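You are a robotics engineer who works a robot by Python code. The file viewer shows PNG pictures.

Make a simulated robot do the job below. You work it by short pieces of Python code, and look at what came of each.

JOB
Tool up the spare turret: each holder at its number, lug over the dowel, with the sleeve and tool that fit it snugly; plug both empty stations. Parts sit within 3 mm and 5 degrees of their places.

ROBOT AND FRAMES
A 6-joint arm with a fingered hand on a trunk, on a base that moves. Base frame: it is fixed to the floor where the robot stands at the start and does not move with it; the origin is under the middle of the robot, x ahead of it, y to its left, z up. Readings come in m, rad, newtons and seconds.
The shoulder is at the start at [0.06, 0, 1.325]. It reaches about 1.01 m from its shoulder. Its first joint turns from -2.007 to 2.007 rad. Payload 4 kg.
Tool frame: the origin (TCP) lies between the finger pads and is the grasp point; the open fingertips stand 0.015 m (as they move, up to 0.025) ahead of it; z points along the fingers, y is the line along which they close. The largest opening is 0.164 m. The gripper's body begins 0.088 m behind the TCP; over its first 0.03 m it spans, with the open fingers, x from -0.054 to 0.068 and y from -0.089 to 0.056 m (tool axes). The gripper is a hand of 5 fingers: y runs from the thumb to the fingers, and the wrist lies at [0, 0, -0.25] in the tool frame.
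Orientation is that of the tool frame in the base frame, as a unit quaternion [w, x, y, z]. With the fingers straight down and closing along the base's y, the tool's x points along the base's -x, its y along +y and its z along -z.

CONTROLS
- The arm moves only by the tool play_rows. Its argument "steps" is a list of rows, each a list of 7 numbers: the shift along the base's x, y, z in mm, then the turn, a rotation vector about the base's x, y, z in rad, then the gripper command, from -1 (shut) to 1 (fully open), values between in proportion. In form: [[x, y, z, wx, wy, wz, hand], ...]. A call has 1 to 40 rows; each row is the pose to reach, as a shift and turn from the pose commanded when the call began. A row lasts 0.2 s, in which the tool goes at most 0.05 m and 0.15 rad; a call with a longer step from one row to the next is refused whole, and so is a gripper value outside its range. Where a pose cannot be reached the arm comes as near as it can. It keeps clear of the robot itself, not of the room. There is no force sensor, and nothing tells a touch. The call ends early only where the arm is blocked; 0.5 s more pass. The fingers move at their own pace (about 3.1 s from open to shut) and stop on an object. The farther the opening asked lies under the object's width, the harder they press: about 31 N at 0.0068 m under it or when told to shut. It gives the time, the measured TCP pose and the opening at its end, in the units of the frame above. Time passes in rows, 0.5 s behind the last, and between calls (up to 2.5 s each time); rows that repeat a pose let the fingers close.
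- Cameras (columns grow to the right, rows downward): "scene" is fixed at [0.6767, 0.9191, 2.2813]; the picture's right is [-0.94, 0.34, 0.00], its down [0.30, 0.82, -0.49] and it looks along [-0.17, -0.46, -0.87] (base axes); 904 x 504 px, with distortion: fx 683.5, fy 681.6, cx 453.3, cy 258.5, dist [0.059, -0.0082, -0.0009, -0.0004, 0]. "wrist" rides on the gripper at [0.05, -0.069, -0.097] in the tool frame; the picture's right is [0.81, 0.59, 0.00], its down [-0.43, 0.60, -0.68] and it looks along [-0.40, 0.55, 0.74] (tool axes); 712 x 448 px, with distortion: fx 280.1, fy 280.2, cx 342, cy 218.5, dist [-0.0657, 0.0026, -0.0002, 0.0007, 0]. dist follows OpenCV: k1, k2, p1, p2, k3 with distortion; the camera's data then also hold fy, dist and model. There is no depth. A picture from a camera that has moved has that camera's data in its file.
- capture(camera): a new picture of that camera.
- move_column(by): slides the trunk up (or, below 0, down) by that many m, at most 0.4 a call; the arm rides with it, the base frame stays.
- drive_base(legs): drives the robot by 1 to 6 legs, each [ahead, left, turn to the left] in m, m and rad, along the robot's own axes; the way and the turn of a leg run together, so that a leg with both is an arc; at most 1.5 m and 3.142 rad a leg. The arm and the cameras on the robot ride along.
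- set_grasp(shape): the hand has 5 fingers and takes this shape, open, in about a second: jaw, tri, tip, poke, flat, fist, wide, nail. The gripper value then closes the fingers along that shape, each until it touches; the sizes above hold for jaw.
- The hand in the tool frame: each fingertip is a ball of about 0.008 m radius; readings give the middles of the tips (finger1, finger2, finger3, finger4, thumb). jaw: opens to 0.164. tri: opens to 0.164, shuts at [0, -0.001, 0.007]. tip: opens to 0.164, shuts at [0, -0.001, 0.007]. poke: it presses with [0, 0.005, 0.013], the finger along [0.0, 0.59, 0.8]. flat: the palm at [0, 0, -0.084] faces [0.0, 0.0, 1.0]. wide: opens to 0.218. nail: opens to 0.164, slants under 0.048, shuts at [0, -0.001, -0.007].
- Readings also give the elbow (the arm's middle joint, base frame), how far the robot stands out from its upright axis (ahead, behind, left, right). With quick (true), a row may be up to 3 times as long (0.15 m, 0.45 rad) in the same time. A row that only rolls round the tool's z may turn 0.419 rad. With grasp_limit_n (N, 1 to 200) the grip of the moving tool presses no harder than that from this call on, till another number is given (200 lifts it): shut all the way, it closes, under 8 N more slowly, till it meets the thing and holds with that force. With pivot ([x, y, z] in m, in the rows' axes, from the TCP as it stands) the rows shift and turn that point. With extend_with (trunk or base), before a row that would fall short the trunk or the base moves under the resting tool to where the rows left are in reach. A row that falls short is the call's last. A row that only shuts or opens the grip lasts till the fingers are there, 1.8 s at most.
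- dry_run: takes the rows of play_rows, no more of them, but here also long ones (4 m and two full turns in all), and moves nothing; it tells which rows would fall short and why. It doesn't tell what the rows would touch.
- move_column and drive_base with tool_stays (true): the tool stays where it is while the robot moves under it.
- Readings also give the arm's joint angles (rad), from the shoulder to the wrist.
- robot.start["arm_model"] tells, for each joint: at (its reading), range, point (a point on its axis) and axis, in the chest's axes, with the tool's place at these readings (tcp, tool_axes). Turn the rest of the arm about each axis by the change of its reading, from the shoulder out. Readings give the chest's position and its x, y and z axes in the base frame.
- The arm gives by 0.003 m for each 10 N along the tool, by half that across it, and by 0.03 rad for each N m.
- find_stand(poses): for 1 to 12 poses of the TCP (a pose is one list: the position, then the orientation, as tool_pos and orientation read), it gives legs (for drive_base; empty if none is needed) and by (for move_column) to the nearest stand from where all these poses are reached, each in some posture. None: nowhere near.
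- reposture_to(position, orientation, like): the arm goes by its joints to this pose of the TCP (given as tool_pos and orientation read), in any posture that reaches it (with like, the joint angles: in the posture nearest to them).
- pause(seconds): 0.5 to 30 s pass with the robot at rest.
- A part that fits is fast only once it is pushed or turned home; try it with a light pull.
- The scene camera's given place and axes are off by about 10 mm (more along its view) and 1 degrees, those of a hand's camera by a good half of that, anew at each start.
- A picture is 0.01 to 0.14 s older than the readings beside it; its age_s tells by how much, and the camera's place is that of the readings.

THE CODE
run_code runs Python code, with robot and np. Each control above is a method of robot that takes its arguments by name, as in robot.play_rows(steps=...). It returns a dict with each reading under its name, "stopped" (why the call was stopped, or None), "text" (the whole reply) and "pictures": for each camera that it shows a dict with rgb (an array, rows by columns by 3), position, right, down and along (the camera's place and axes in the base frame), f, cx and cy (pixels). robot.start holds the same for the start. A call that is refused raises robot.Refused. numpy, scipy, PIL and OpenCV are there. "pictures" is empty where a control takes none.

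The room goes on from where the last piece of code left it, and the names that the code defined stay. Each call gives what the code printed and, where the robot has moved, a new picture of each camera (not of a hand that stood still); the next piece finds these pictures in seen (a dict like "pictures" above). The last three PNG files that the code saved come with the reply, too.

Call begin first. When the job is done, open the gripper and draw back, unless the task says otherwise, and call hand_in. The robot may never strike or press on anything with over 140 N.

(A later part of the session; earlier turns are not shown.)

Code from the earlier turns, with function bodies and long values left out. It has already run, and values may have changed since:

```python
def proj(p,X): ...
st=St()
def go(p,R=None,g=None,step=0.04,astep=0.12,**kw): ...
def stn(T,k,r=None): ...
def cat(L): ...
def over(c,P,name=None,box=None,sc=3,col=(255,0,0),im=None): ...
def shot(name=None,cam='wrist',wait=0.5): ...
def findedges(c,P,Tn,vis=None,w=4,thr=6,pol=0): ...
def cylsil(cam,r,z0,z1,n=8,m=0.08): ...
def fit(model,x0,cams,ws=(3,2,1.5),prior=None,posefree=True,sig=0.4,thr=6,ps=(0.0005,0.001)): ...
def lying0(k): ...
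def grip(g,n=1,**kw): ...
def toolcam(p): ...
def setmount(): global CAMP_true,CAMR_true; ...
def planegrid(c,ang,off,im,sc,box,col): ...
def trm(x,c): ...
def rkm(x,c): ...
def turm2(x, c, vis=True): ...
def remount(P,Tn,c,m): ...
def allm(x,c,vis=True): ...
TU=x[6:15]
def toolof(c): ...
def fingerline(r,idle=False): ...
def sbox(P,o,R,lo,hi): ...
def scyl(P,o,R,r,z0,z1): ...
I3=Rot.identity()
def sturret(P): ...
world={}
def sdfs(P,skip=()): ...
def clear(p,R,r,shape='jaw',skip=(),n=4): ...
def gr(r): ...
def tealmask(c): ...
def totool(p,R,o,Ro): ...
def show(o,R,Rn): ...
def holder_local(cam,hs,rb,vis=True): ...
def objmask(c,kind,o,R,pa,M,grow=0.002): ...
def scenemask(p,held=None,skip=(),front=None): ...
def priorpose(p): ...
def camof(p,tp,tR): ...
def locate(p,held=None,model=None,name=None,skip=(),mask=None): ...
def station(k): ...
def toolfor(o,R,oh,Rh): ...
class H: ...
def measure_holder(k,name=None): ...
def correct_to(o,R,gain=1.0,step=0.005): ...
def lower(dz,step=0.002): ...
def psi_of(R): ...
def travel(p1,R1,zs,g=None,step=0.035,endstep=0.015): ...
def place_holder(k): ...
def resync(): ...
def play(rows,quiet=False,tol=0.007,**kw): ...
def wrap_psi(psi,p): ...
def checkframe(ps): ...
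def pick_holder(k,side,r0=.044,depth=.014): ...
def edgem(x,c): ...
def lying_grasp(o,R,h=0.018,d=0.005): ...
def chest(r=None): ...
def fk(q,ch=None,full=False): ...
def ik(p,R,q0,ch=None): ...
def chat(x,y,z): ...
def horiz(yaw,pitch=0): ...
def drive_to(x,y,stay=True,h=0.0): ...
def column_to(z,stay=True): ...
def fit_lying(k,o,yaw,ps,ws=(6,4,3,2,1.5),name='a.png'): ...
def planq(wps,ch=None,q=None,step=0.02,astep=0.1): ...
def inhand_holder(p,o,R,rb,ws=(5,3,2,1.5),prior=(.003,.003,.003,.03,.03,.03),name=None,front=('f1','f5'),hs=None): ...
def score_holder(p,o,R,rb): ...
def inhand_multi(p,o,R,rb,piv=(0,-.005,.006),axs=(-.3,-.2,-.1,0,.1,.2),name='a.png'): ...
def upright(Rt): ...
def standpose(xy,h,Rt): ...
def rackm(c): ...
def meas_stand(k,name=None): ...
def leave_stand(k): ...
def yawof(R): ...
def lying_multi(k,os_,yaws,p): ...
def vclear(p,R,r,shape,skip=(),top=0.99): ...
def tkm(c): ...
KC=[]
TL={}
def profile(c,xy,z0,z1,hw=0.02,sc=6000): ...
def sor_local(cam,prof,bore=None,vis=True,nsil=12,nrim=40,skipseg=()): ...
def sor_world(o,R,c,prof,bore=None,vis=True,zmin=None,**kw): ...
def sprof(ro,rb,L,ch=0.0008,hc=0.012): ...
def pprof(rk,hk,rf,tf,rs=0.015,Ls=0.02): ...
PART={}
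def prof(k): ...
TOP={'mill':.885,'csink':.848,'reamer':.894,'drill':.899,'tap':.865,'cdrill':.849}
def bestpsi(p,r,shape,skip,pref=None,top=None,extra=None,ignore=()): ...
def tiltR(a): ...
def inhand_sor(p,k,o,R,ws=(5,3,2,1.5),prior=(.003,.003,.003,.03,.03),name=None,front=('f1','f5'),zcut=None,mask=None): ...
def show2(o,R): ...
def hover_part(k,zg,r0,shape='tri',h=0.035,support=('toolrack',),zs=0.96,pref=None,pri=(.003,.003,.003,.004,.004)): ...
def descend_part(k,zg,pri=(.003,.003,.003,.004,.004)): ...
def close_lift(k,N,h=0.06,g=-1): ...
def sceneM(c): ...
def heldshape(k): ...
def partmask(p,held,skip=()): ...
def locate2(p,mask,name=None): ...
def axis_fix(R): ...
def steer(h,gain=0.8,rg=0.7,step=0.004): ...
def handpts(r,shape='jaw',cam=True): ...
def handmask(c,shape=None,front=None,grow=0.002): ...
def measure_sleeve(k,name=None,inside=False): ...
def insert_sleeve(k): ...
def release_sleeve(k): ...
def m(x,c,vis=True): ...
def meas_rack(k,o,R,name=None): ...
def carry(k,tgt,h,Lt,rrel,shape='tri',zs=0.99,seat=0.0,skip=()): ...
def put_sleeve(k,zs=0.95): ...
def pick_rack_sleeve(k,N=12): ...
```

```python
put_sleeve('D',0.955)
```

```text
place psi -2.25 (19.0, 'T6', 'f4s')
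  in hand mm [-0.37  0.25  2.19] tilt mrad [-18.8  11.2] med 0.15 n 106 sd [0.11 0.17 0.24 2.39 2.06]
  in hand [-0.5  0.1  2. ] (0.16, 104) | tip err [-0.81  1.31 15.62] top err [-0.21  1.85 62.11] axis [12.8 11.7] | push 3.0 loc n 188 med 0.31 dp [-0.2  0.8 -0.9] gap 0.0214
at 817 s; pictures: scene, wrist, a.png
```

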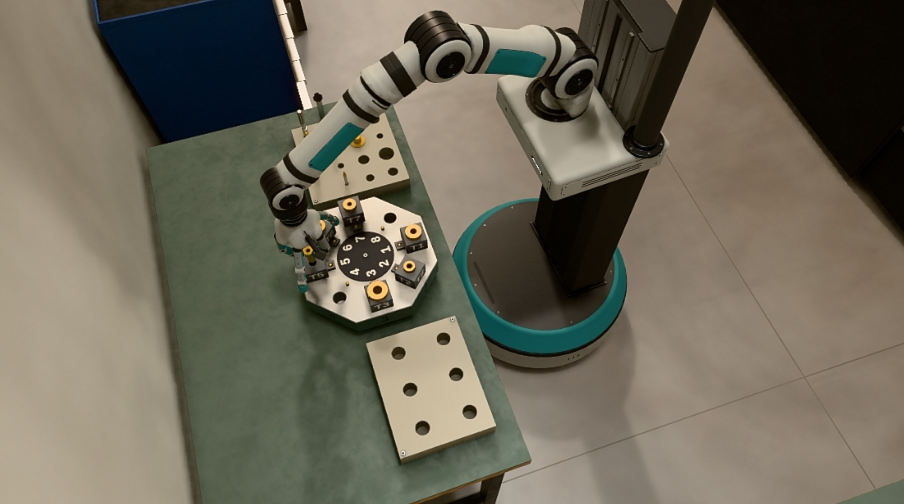

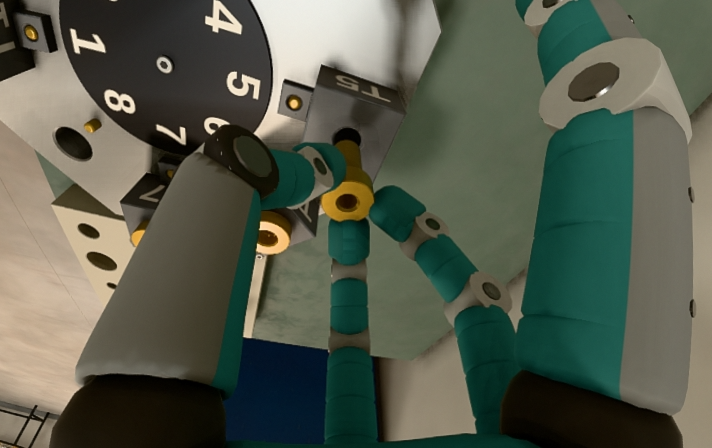

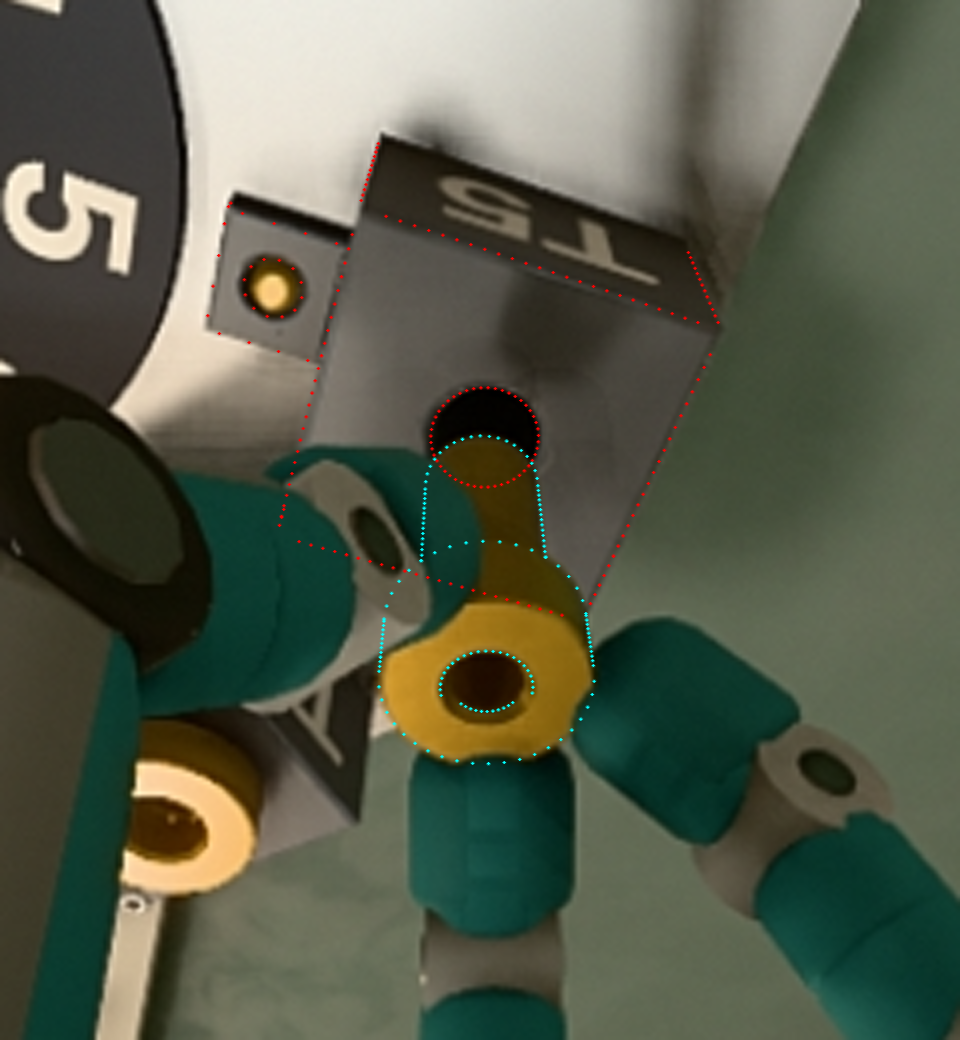

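```python
insert_sleeve('D')
```

```text
in hand [-0.5  0.1  2.1] (0.17, 104) | tip err [ 0.43 -0.42  3.64] top err [ 0.18  0.05 50.14] axis [-5.2 10.2] | push 2.3 loc n 168 med 0.39 dp [ 0.3  1.1 -0.1] gap 0.0209
  in hand [-0.6  0.2  2.2] (0.26, 83) | tip err [ 0.3  -0.27 -7.7 ] top err [-0.01  0.19 38.79] axis [-6.7 10.1] | push 2.1 loc n 156 med 0.29 dp [-0.1 -0.  -0.6] gap 0.0217
  in hand [-0.4  0.1  2.2] (0.34, 74) | tip err [  0.52  -0.02 -30.27] top err [ 0.34  0.36 16.23] axis [-3.9  8.2] | push 1.9 loc n 130 med 0.22 dp [ 0.3  1.  -0.2] gap 0.0218
  in hand [-0.4 -0.2  2.2] (0.26, 76) | tip err [  0.28  -0.05 -34.04] top err [ 0.    0.46 12.46] axis [-6.1 11.1] | push 2.7 loc n 131 med 0.21 dp [-0.   0.1 -0.3] gap 0.0215
at 826 s; pictures: scene, wrist, a.png
```

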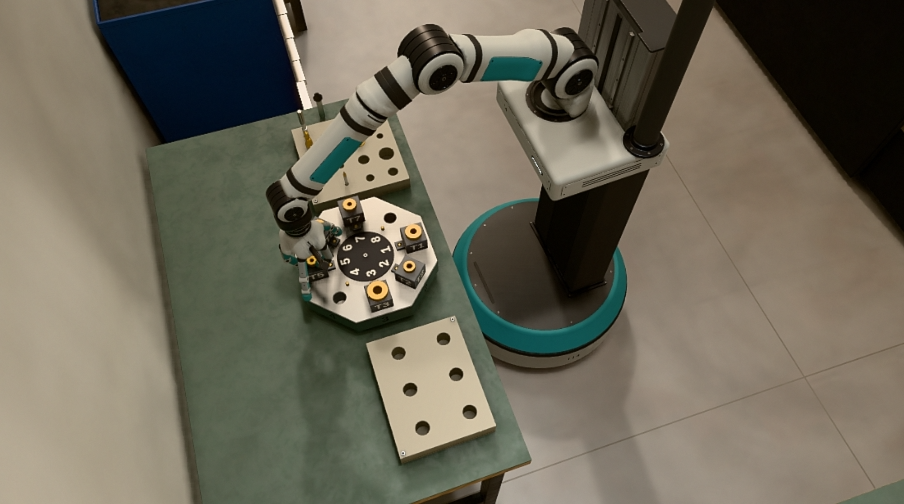

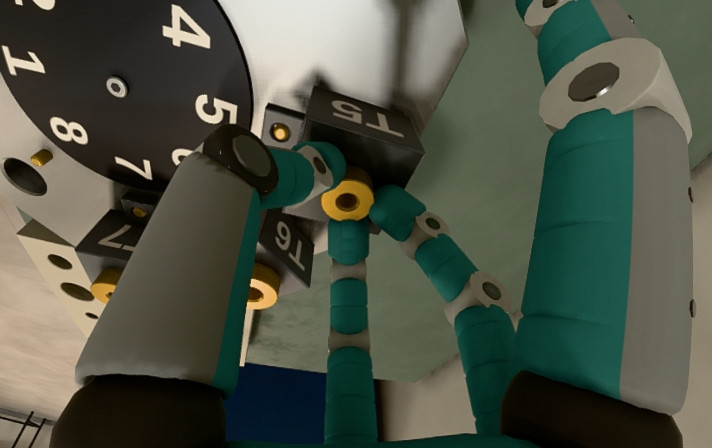

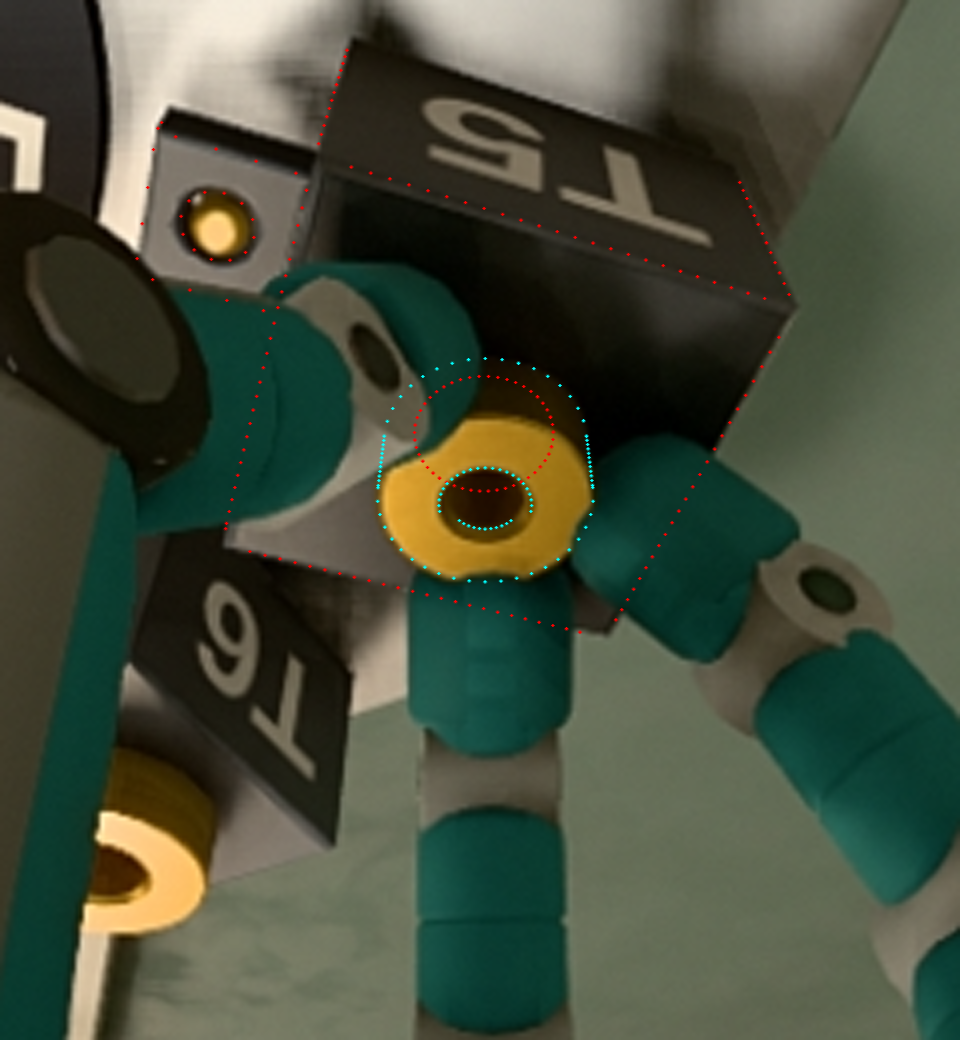

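```python
release_sleeve('D')
import inspect
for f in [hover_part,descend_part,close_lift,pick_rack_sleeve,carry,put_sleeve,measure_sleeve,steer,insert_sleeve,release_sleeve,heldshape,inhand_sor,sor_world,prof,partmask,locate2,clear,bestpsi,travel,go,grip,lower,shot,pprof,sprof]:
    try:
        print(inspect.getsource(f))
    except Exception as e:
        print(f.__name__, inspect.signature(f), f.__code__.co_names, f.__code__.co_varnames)
```

```text
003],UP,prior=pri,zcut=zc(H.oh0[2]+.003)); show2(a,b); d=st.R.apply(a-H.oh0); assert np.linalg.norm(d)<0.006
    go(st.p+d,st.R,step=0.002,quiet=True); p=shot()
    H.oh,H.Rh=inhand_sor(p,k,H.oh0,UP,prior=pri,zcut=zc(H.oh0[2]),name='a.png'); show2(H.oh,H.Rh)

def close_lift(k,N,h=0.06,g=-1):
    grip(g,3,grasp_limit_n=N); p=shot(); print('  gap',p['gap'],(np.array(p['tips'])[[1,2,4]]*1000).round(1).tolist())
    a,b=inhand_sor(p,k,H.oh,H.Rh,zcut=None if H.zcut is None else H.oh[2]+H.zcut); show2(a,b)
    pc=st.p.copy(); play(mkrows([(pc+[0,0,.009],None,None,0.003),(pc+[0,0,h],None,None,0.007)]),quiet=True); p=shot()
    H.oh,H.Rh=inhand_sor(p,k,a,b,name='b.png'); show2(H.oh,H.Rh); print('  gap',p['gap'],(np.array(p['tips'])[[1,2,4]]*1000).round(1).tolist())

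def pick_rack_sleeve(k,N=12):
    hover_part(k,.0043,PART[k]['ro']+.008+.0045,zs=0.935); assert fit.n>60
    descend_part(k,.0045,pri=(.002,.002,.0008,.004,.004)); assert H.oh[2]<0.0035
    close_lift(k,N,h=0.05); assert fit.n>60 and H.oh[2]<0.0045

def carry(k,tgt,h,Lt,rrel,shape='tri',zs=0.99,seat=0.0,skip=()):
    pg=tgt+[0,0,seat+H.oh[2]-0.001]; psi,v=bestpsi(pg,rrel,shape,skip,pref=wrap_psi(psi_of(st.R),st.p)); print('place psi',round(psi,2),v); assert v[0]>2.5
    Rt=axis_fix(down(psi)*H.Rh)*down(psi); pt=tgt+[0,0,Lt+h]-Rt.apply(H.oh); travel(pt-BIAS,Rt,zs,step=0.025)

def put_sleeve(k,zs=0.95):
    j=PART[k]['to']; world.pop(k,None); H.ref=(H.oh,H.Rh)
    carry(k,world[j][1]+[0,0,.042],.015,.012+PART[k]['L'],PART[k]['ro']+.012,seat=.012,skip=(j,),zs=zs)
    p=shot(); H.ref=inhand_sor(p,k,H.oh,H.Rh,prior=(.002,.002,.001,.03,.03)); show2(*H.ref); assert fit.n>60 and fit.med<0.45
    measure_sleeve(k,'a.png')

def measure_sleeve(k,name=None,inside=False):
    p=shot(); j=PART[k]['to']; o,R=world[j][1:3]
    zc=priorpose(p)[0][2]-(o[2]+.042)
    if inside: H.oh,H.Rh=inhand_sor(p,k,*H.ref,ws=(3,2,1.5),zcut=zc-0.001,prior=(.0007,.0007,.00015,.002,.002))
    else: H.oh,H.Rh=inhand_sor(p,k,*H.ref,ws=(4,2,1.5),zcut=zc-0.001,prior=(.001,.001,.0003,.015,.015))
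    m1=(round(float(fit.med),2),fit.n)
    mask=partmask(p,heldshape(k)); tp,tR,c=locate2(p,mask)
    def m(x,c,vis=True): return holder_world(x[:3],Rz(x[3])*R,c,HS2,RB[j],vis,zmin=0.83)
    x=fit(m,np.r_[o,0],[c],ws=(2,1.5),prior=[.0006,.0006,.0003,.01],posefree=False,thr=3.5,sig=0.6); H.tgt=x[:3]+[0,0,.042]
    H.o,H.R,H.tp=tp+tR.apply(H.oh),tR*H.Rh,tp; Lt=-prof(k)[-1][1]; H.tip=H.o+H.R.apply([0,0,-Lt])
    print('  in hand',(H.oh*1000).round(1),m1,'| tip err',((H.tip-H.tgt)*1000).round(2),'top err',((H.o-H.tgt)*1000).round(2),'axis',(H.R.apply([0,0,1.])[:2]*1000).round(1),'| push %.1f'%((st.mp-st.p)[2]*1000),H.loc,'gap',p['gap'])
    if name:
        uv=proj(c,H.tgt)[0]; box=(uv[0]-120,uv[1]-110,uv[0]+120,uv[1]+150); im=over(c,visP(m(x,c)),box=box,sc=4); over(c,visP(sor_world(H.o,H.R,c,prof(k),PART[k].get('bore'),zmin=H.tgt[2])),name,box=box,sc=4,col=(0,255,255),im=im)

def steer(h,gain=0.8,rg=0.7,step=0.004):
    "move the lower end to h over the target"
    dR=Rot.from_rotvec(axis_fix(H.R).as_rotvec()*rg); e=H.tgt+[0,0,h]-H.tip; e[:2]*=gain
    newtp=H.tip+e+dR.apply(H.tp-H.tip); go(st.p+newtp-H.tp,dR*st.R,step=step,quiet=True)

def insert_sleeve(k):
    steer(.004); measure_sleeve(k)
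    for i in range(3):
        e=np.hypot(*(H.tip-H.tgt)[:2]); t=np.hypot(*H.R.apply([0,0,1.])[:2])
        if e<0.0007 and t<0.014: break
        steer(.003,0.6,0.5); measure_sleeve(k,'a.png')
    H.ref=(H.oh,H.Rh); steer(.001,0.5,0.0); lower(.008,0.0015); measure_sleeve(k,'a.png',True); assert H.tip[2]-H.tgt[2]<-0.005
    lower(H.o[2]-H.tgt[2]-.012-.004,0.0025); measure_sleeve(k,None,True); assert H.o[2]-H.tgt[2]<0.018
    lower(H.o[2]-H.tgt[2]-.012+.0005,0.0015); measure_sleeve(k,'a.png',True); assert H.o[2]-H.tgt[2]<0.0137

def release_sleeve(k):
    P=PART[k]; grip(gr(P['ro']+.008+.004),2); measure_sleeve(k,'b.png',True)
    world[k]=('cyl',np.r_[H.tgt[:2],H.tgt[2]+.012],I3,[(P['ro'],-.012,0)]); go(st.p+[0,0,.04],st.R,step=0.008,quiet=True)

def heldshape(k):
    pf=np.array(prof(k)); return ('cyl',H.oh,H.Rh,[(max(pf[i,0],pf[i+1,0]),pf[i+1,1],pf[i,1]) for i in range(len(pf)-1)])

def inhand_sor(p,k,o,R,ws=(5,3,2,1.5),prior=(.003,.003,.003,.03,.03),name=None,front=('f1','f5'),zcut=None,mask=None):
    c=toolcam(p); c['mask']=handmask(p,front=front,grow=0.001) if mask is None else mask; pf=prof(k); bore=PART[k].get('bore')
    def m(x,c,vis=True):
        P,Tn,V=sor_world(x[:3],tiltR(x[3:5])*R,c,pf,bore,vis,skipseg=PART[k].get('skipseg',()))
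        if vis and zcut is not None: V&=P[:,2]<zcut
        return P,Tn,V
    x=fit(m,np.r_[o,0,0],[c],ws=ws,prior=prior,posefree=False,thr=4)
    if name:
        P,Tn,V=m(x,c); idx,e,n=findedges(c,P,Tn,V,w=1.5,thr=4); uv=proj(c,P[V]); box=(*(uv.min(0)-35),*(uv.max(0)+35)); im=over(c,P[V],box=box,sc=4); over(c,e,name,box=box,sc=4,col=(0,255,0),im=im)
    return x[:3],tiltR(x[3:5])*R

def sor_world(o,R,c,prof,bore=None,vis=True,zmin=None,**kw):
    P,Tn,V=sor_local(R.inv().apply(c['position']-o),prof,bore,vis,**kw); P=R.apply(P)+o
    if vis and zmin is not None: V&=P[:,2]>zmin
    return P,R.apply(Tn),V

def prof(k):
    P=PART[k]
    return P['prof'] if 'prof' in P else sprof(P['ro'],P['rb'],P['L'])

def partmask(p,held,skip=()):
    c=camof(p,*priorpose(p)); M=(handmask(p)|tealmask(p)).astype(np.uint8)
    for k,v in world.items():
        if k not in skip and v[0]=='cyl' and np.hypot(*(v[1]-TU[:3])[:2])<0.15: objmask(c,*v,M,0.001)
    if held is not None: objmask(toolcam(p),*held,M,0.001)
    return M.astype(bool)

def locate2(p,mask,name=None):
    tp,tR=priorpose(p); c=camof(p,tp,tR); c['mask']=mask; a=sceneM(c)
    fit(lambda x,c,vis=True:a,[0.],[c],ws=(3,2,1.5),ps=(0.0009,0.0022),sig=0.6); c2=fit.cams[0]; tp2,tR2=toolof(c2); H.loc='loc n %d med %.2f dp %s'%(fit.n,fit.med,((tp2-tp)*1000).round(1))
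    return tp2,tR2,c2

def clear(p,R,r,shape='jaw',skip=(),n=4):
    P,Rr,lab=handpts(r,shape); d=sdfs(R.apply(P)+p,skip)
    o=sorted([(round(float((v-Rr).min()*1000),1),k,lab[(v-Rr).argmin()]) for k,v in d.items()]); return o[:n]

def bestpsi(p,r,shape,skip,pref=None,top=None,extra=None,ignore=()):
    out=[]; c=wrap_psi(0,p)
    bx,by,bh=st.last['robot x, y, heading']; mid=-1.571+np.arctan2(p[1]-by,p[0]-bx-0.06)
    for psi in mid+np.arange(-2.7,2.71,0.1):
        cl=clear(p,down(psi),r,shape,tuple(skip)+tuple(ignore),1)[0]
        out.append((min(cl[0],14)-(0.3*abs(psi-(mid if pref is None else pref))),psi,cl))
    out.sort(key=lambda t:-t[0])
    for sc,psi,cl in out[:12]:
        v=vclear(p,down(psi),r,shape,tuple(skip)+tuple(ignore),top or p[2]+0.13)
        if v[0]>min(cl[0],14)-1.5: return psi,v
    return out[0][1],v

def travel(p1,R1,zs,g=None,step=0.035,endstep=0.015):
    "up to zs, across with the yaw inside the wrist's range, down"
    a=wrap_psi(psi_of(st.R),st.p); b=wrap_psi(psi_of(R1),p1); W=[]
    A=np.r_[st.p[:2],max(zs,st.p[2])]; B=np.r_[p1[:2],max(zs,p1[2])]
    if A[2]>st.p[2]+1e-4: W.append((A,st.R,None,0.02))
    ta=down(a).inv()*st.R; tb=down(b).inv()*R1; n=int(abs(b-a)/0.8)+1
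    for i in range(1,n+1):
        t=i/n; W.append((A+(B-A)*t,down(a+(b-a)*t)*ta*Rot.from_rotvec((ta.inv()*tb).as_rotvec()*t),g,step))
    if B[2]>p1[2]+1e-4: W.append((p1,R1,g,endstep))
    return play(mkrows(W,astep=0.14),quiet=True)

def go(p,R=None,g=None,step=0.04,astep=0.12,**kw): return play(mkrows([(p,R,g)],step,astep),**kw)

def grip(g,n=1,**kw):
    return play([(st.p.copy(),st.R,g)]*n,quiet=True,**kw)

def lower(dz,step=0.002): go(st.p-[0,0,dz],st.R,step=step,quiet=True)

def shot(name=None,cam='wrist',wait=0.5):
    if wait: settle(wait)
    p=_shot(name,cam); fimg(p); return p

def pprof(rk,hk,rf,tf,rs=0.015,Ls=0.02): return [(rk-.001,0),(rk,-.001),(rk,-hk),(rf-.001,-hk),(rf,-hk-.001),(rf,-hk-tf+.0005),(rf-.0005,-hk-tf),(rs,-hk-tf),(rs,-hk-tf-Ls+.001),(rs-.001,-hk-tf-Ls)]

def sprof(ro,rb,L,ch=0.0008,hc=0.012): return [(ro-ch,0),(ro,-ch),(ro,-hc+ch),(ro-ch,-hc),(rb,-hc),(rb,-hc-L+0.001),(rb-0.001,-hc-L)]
at 830 s; pictures: scene, wrist, b.png
```

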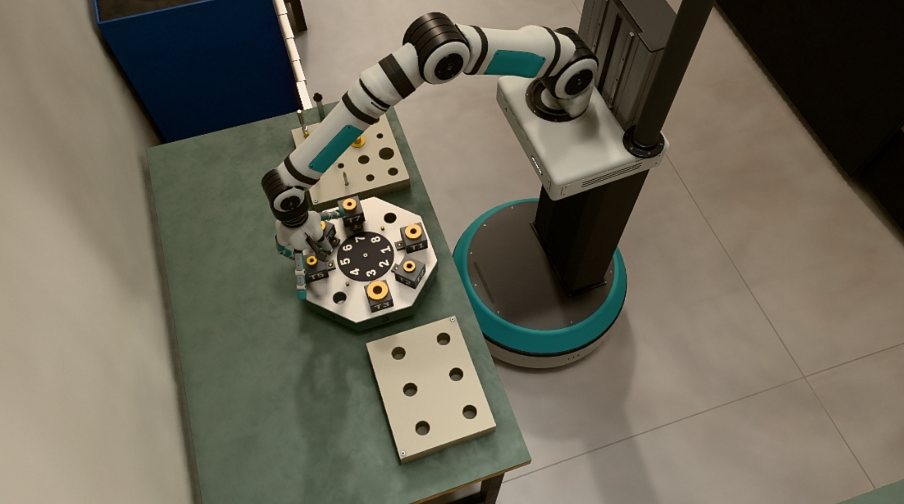

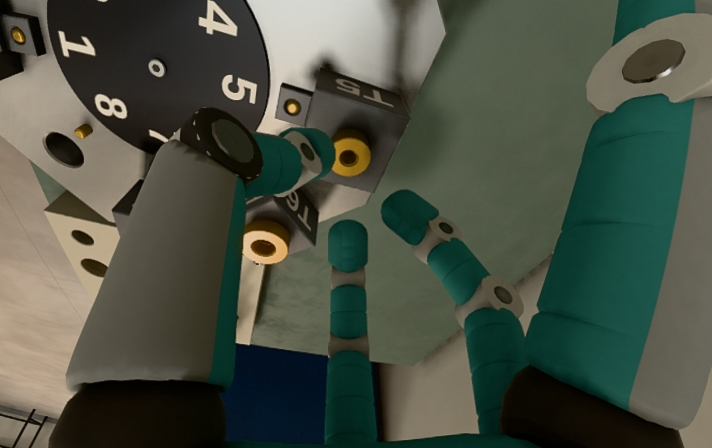

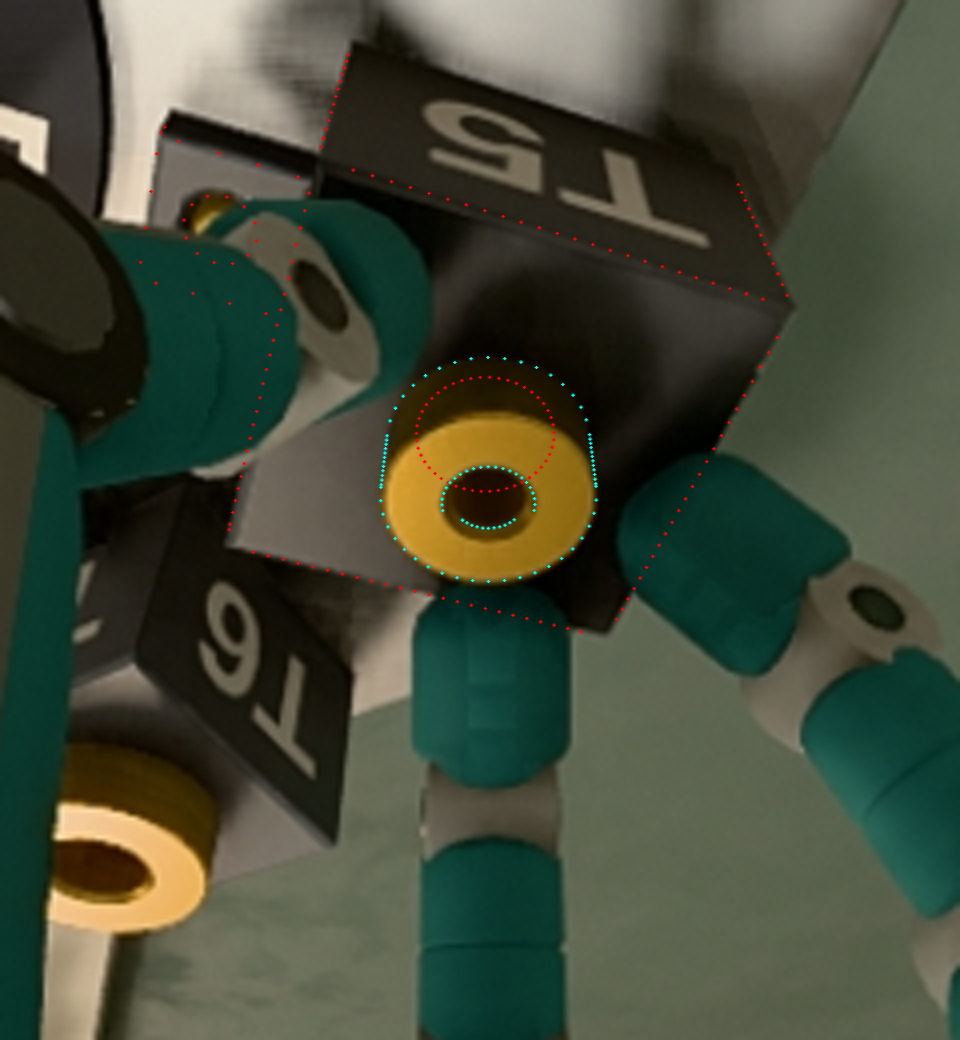

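```python
TO={'mill':'A','csink':'B','reamer':'E','drill':'C','tap':'F','cdrill':'D'}
for k in TL:
    p=np.r_[TL[k][:2],0.823]; print('pick',k,bestpsi(p,TL[k][2]+.014,'tri',(k,)))
w0=dict(world)
for k,s in TO.items():
    v=world.pop(k); world[k]=('cyl',np.r_[world[s][1][:2],TOP[k]-0.7505+0.833],I3,v[3])
for k,s in TO.items():
    p=np.r_[world[s][1][:2],0.90]; print('put',k,bestpsi(p,TL[k][2]+.014,'tri',(k,s,PART[s]['to'])))
for i in(4,8):
    p=np.r_[stn(TU,i)[:2],0.848]; print(i,p,bestpsi(p,.011+.012,'tri',(),top=1.02))
world.clear(); world.update(w0)
print(len(KC))
```

```text
pick mill (np.float64(-2.2525707435653137), (3.7, 'reamer', 'f3'))
pick csink (np.float64(-2.2049320904405487), (17.0, 'reamer', 'f1'))
pick reamer (np.float64(-2.539721424824029), (15.7, 'toolrack', 'f2t'))
pick drill (np.float64(-3.1572413732716473), (15.7, 'toolrack', 'f2t'))
pick tap (np.float64(-1.5996019685417506), (15.7, 'toolrack', 'f2t'))
pick cdrill (np.float64(-1.0841136551233919), (15.3, 'tap', 'f4t'))
put mill (np.float64(-1.193428556437646), (27.0, 'drill', 'f5'))
put csink (np.float64(-1.5821173876397399), (37.1, 'tap', 'f5'))
put reamer (np.float64(-1.3483528756173855), (33.8, 'drill', 'f2'))
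put drill (np.float64(-1.1877849021654747), (22.7, 'E', 'f4s'))
put tap (np.float64(-1.647154017186035), (26.9, 'csink', 'f2'))
put cdrill (np.float64(-1.2485954786684643), (17.4, 'csink', 'f4s'))
4 [0.6737 0.1687 0.848 ] (np.float64(-3.9021883038658656), (7.0, 'turret', 'f2t'))
8 [ 0.4899 -0.0004  0.848 ] (np.float64(-0.8687663267325803), (7.0, 'turret', 'f2t'))
7
at 830 s; pictures: none, as the robot has not moved
```

```python
from PIL import Image
ims=[]
for k in TL:
    best=[]
    for i,c in enumerate(KC):
        P=np.array([np.r_[TL[k][:2],0.79],np.r_[TL[k][:2],TOP[k]]]); uv=proj(c,P); z=(P-c['position'])@c['along']
        if (z>0.02).all() and (uv>5).all() and (uv[:,0]<707).all() and (uv[:,1]<443).all():
            best.append((np.linalg.norm(uv[0]-uv[1])/(TOP[k]-.79),i))
    best.sort(reverse=True); print(k,best)
    for _,i in best[:2]: ims.append(profile(KC[i],TL[k][:2],0.745,0.91,hw=0.016,sc=4500))
Image.fromarray(np.hstack(ims)).save('a.png')
```

```text
mill [(np.float64(1141.8496188083468), 0), (np.float64(1055.5179189321423), 6), (np.float64(1042.9941854247345), 3), (np.float64(1016.0216096629147), 1), (np.float64(1006.9424522177234), 5), (np.float64(965.9977262720017), 2), (np.float64(928.7217443495606), 4)]
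csink [(np.float64(1248.151338034439), 3), (np.float64(1237.6221319569595), 0), (np.float64(1200.1115970234396), 2), (np.float64(1080.1851627863407), 1), (np.float64(1009.2605862620235), 6), (np.float64(836.0853741771322), 5), (np.float64(734.8538998782531), 4)]
reamer [(np.float64(1132.4888919524246), 2), (np.float64(1115.459460776789), 3), (np.float64(1069.5100820260566), 5), (np.float64(1067.98796602732), 6), (np.float64(1049.2332659857984), 1), (np.float64(875.0296919880473), 4)]
drill [(np.float64(1148.0398811784833), 6), (np.float64(1076.2825225297784), 3), (np.float64(1050.537064232735), 1), (np.float64(1048.299622761969), 4), (np.float64(1033.066679638667), 5), (np.float64(876.8467491379984), 2)]
tap [(np.float64(1190.7511122052713), 0), (np.float64(1078.9201713120701), 1), (np.float64(1051.3193125586808), 3), (np.float64(957.2702515681024), 2), (np.float64(920.1656199007934), 6), (np.float64(902.8119592674706), 4), (np.float64(883.4282052676199), 5)]
cdrill [(np.float64(1075.7301411181766), 0), (np.float64(1073.4070030308524), 1), (np.float64(1060.0686263584153), 3), (np.float64(915.2007693852775), 5), (np.float64(875.6936890080939), 6), (np.float64(755.6758188776561), 4), (np.float64(749.5437986377609), 2)]
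at 830 s; pictures: a.png
```

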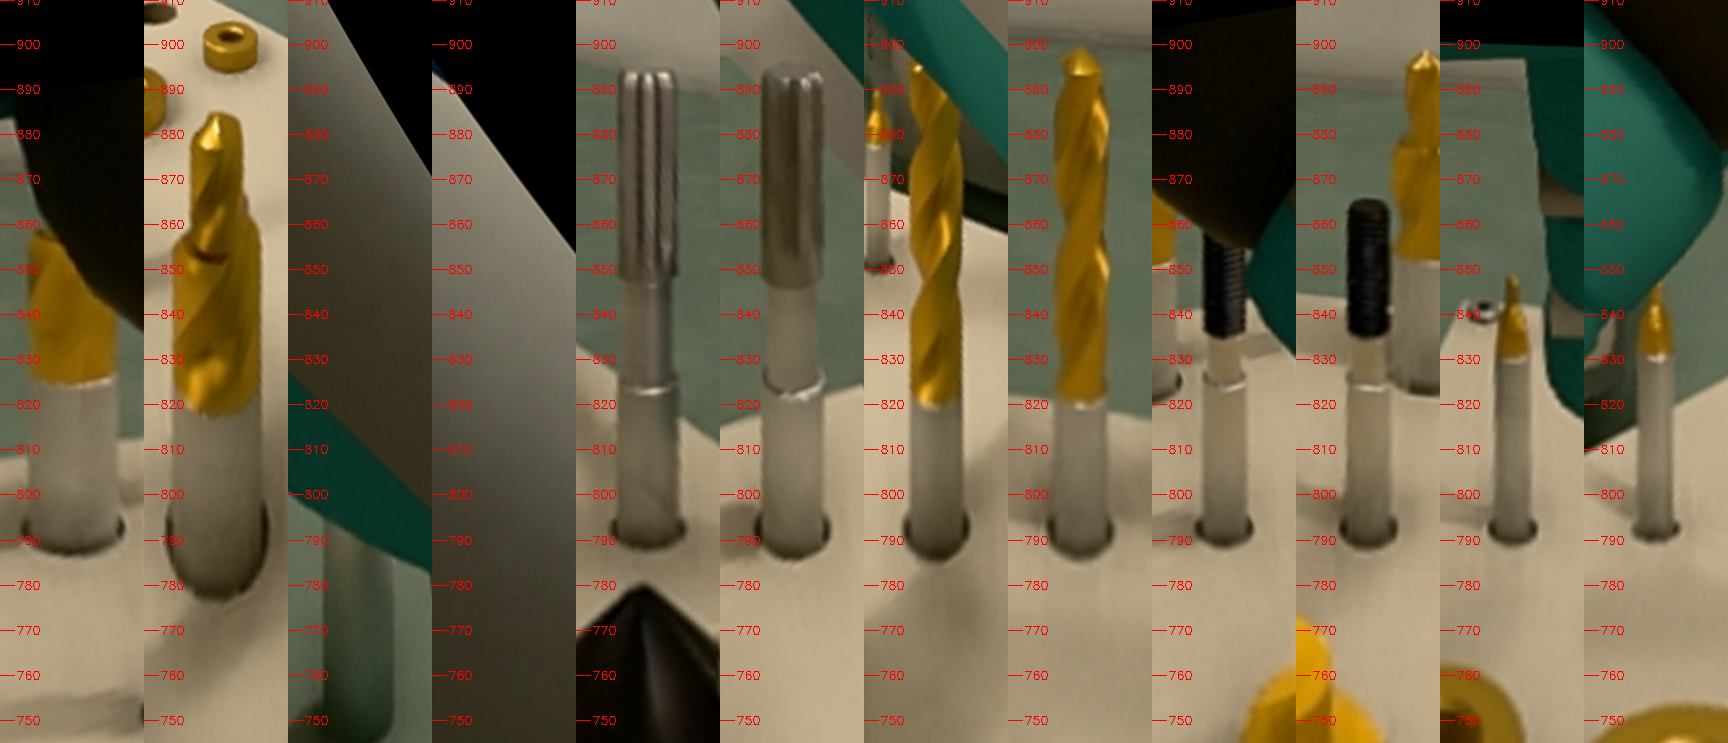

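```python
ims=[profile(KC[i],TL['csink'][:2],0.735,0.86,hw=0.02,sc=6000) for i in (2,1,6,5,4)]
Image.fromarray(np.hstack(ims)).save('a.png')
for i in (2,1,6,5,4): print(i,KC[i]['position'].round(3))
```

```text
2 [ 0.467 -0.564  0.937]
1 [ 0.344 -0.339  0.948]
6 [ 0.715 -0.394  0.978]
5 [ 0.721 -0.193  0.985]
4 [ 0.535 -0.087  0.982]
at 830 s; pictures: a.png
```

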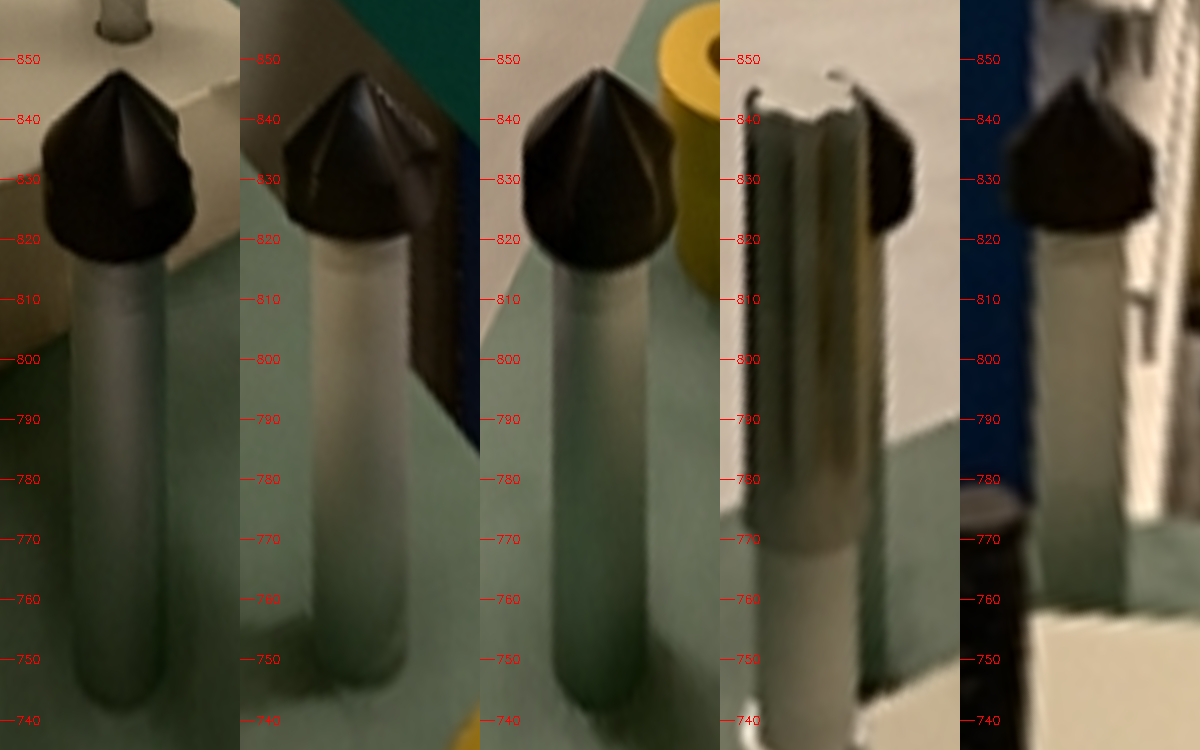

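```python
PART['csink']=dict(prof=[(0.0003,0),(0.0123,-0.0125),(0.0123,-0.0205),(0.00795,-0.0205),(0.00795,-0.0965),(0.007,-0.0975)],to='B',r=0.008)
hover_part('csink',0.035,0.0275,h=0.052,support=(),zs=0.965)
```

```text
csink psi -2.2 (14.2, 'toolrack', 'f1s')
  in hand mm [ 0.04  1.33 24.57] tilt mrad [-8.3  8.9] med 0.19 n 92 sd [0.13 0.24 0.44 1.81 1.41]
at 837 s; pictures: scene, wrist, a.png
```

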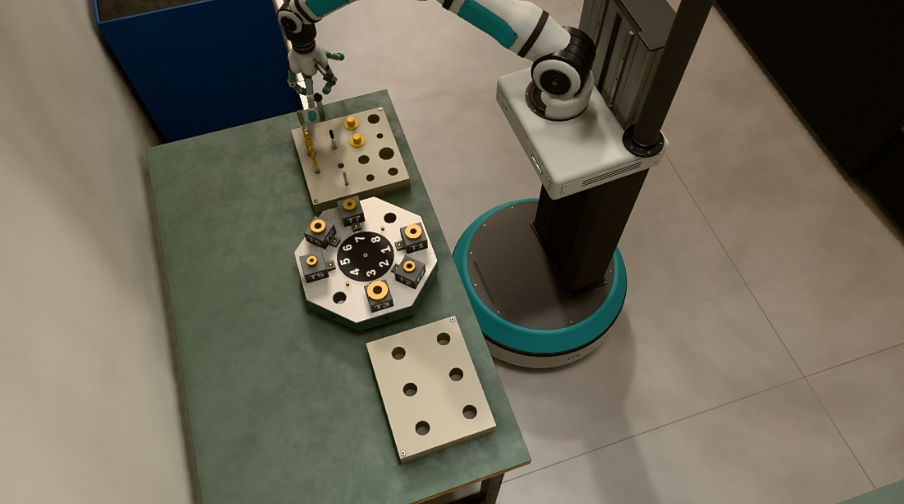

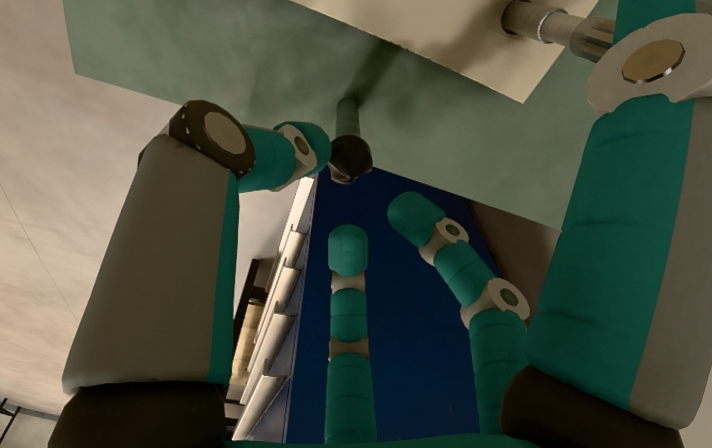

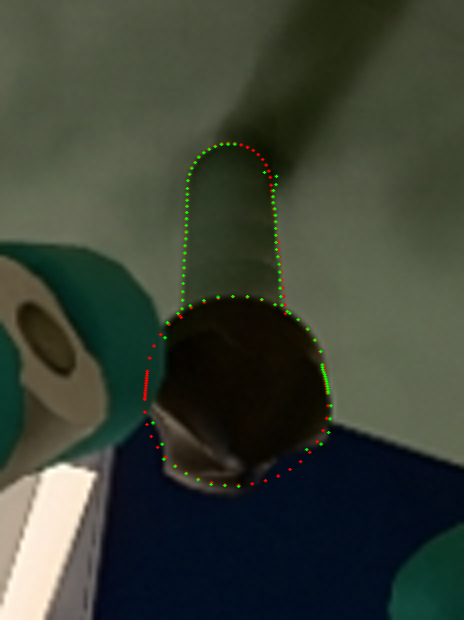

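```python
descend_part('csink',0.035,pri=(.002,.002,.001,.008,.008))
print(st.mp,st.p,(np.array(st.last['fingertips']) if 'fingertips' in st.last else st.last.keys()))
```

```text
in hand mm [ -0.25  -1.9  -24.98] tilt mrad [-5.3 17.9] med 0.32 n 94 sd [0.12 0.16 0.2  1.65 1.63]
  in hand mm [  0.55  -0.5  -29.66] tilt mrad [-6.2 21.9] med 0.34 n 106 sd [0.11 0.14 0.17 1.51 1.51]
[ 0.5496 -0.4462  0.8199] [ 0.5492 -0.4467  0.8173] [[ 0.1134 -0.0369 -0.0113]
 [ 0.0161  0.0226  0.0071]
 [-0.0161  0.0219  0.0072]
 [-0.1122 -0.036  -0.0093]
 [ 0.     -0.0267  0.0068]]
at 841 s; pictures: scene, wrist, a.png
```

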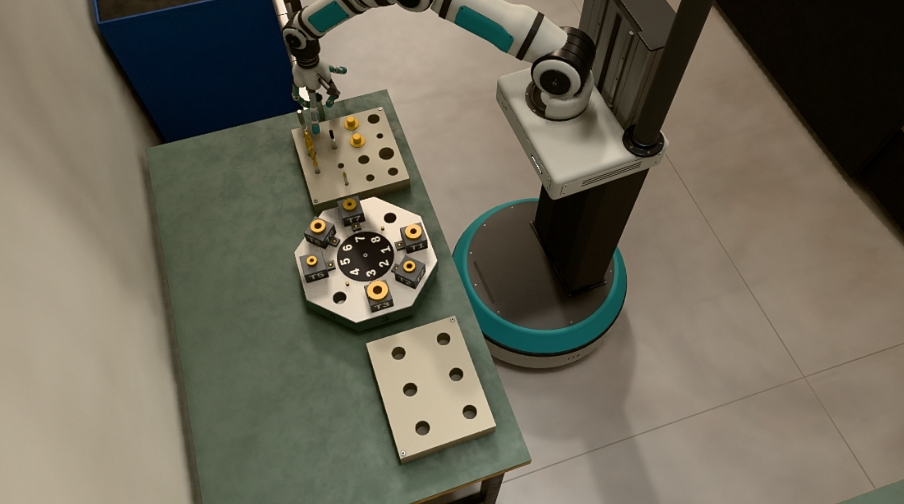

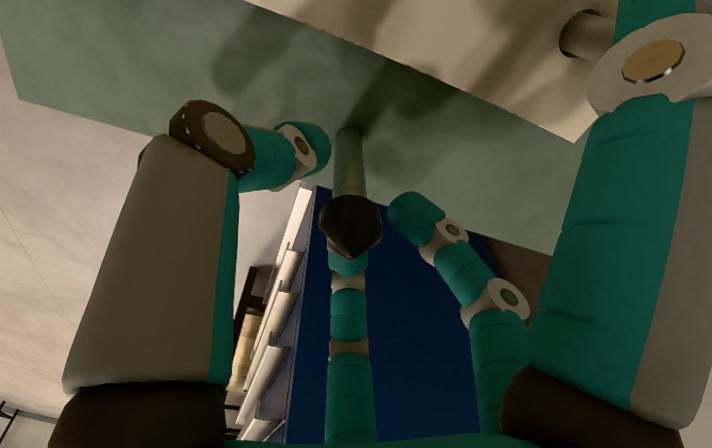

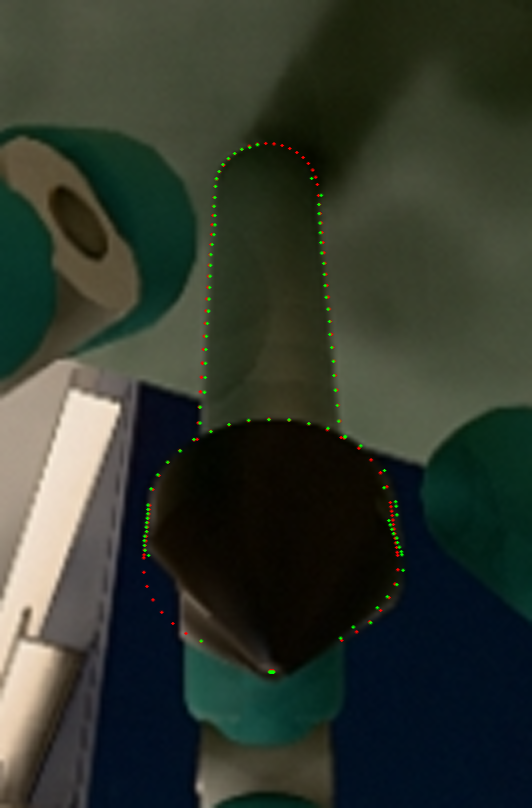

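```python
def toolmodel(o,R,c,S,vis=True,zlo=0.0):
    """origin: middle of the tool's bottom, z up. S: sil [(r,z0,z1)], rings [(r,z,side,half angle)], side +1 near, -1 far"""
    cam=R.inv().apply(c['position']-o); a0=np.arctan2(cam[1],cam[0]); L=[]
    for r,z0,z1 in S['sil']: L.append(cylsil(cam,r,z0,z1,max(5,int((z1-z0)/0.0022)),0.02))
    for r,z,side,ha in S['rings']:
        a=a0+(0 if side>0 else np.pi)+np.linspace(-ha,ha,15 if r>0.001 else 5); L.append((np.c_[r*np.cos(a),r*np.sin(a),0*a+z],np.c_[-np.sin(a),np.cos(a),0*a]))
    P,Tn=cat(L); V=P[:,2]>=zlo-1e-6
    return R.apply(P)+o,R.apply(Tn),(V if vis else None)
def fit_tool(p,S,o,R,zlo=0.0,ws=(4,2,1.5),prior=(.002,.002,.0005,.03,.03),name=None,front=('f1','f5'),thr=3,zp=None):
    "the pose is varied about the point of the axis that lies between the fingertips"
    c=toolcam(p); c['mask']=handmask(p,front=front,grow=0.0005); zp=(o[2]-0.007) if zp is None else zp; g0=o+R.apply([0,0,zp])
    def pose(x): R2=tiltR(x[3:5])*R; return x[:3]-R2.apply([0,0,zp]),R2
    def m(x,c,vis=True): return toolmodel(*pose(x),c,S,vis,zlo)
    x=fit(m,np.r_[g0,0,0],[c],ws=ws,prior=prior,posefree=False,thr=thr); o2,R2=pose(x)
    H.fitinfo='grip %s bottom %s axis %s med %.2f n %d'%((x[:3]*1000).round(2),(o2*1000).round(2),(R2.apply([0,0,1.])[:2]*1000).round(1),fit.med,fit.n)
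    if name: drawfit(c,m(x,c),name,thr)
    return o2,R2
def drawfit(c,a,name,thr=3,sc=4):
    P,Tn,V=a; idx,e,n=findedges(c,P,Tn,V,w=1.5,thr=thr); uv=proj(c,P[V]); box=(*np.maximum(uv.min(0)-35,0),*np.minimum(uv.max(0)+35,[711,447])); im=over(c,P[V],box=box,sc=sc); over(c,e,name,box=box,sc=sc,col=(0,255,0),im=im)
p=shot(); tp,tR=priorpose(p); print(tp, tR.inv().apply([0,0,1.]))
def csS(zr=0.077,rr=0.0123,za=0.0975): return dict(sil=[(0.00795,0.002,0.066)],rings=[(0.00795,0.001,1,1.2),(rr,zr,1,0.9),(0.0004,za,-1,0.3)])
c=toolcam(p); c['mask']=handmask(p,grow=0.0005,front=('f1','f5'))
Rv=axis_fix(tR.inv()*I3) if False else None
Rw=tR.inv()
def m(x,c,vis=True): return toolmodel(np.r_[x[:2],tp[2]-0.7505],Rw,c,csS(x[2],0.0123,x[3]),vis)
x=fit(m,[0.001,0,0.077,0.0975],[c],ws=(4,2,1.5),prior=[.002,.002,.002,.002],posefree=False,thr=3); print(x*1000,fit.med,fit.n,fit.sd*1000)
print('world',tp+tR.apply(np.r_[x[:2],tp[2]-0.7505]))
drawfit(c,m(x,c),'a.png')
```

```text
[ 0.5502 -0.4459  0.8198] [ 0.0003 -0.0066 -1.    ]
[-0.5534  2.156  75.4414 95.9585] 0.18480641184236982 87 [0.0641 0.0859 0.1637 0.1241]
world [ 0.5513 -0.4473  0.7505]
at 841 s; pictures: scene, wrist, a.png
```

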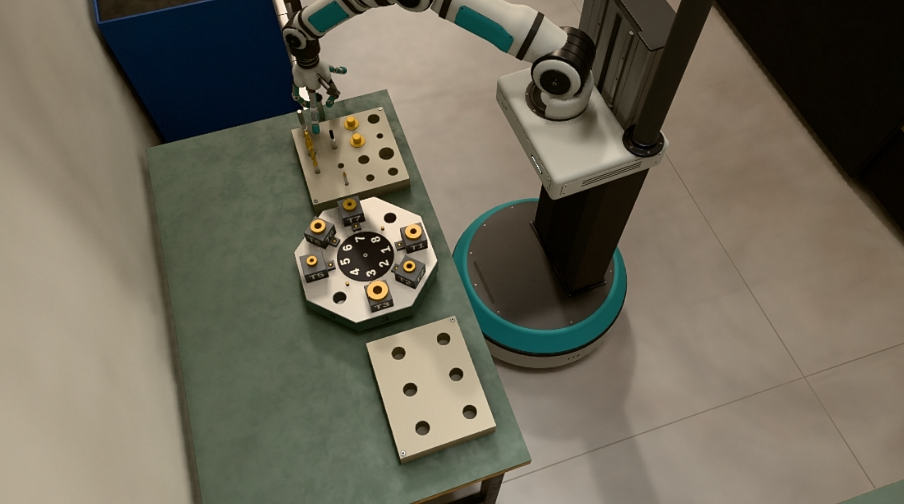

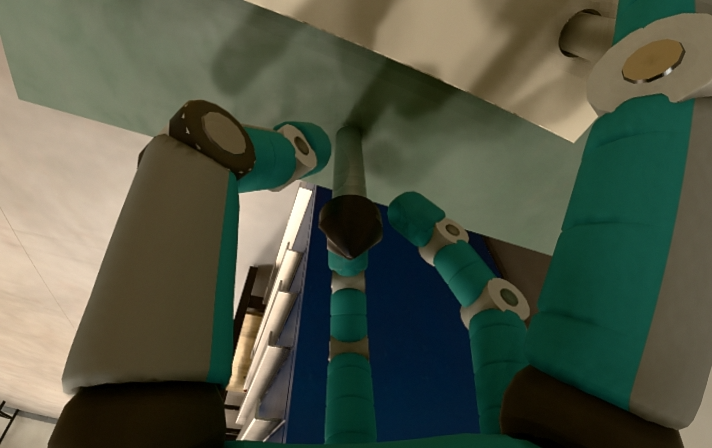

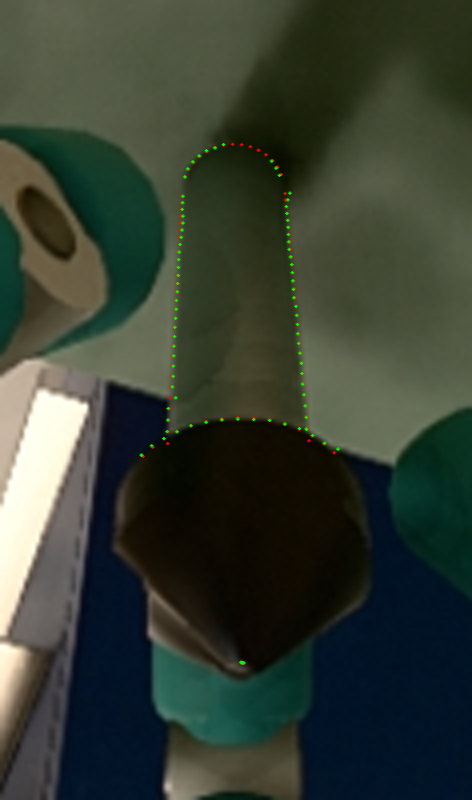

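```python
xc=x.copy(); go(st.p+st.R.apply([-0.0003,0.0013,0]),st.R,step=0.002,quiet=True)
grip(gr(0.0205),2); p=shot(); tp,tR=priorpose(p)
CS=dict(sil=[(0.00795,0.002,0.066)],rings=[(0.00795,0.001,1,1.2),(0.0123,xc[2],1,0.9)])
o,R=fit_tool(p,CS,np.r_[0,0.0008,tp[2]-0.7505],tR.inv(),prior=(.002,.002,.0002,.002,.002),name='a.png'); print(H.fitinfo,(np.array(p['tips'])[[1,2,4]]*1000).round(1).tolist())
g0=o+R.apply([0,0,o[2]-.007]); assert np.hypot(*g0[:2])<0.002
grip(-1,4,grasp_limit_n=5); p=shot(); o1,R1=fit_tool(p,CS,o,R); print(H.fitinfo,p['gap'],(np.array(p['tips'])[[1,2,4]]*1000).round(1).tolist())
grip(-1,3,grasp_limit_n=18); p=shot(); o1,R1=fit_tool(p,CS,o1,R1,name='b.png'); print(H.fitinfo,p['gap'],(np.array(p['tips'])[[1,2,4]]*1000).round(1).tolist(),st.mp-st.p)
```

```text
grip [0.06 0.04 6.84] bottom [ 0.    0.13 69.54] axis [ 0.9 -1.5] med 0.18 n 63 [[13.2, 17.5, 6.5], [-11.9, 17.4, 7.3], [0.6, -20.7, 7.5]]
grip [0.21 1.77 6.81] bottom [-0.48  1.   69.33] axis [11.1 12.3] med 0.11 n 56 0.0113 [[9.0, 11.5, 6.6], [-10.2, 11.1, 7.2], [-0.4, -12.9, 7.0]]
grip [0.45 2.17 7.11] bottom [ 0.15  0.62 69.42] axis [ 4.9 24.9] med 0.08 n 59 0.0104 [[8.8, 11.9, 5.3], [-8.3, 10.6, 7.7], [-0.1, -12.0, 6.4]] [ 0.0003 -0.0001  0.0027]
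at 848 s; pictures: scene, wrist, a.png, b.png
```

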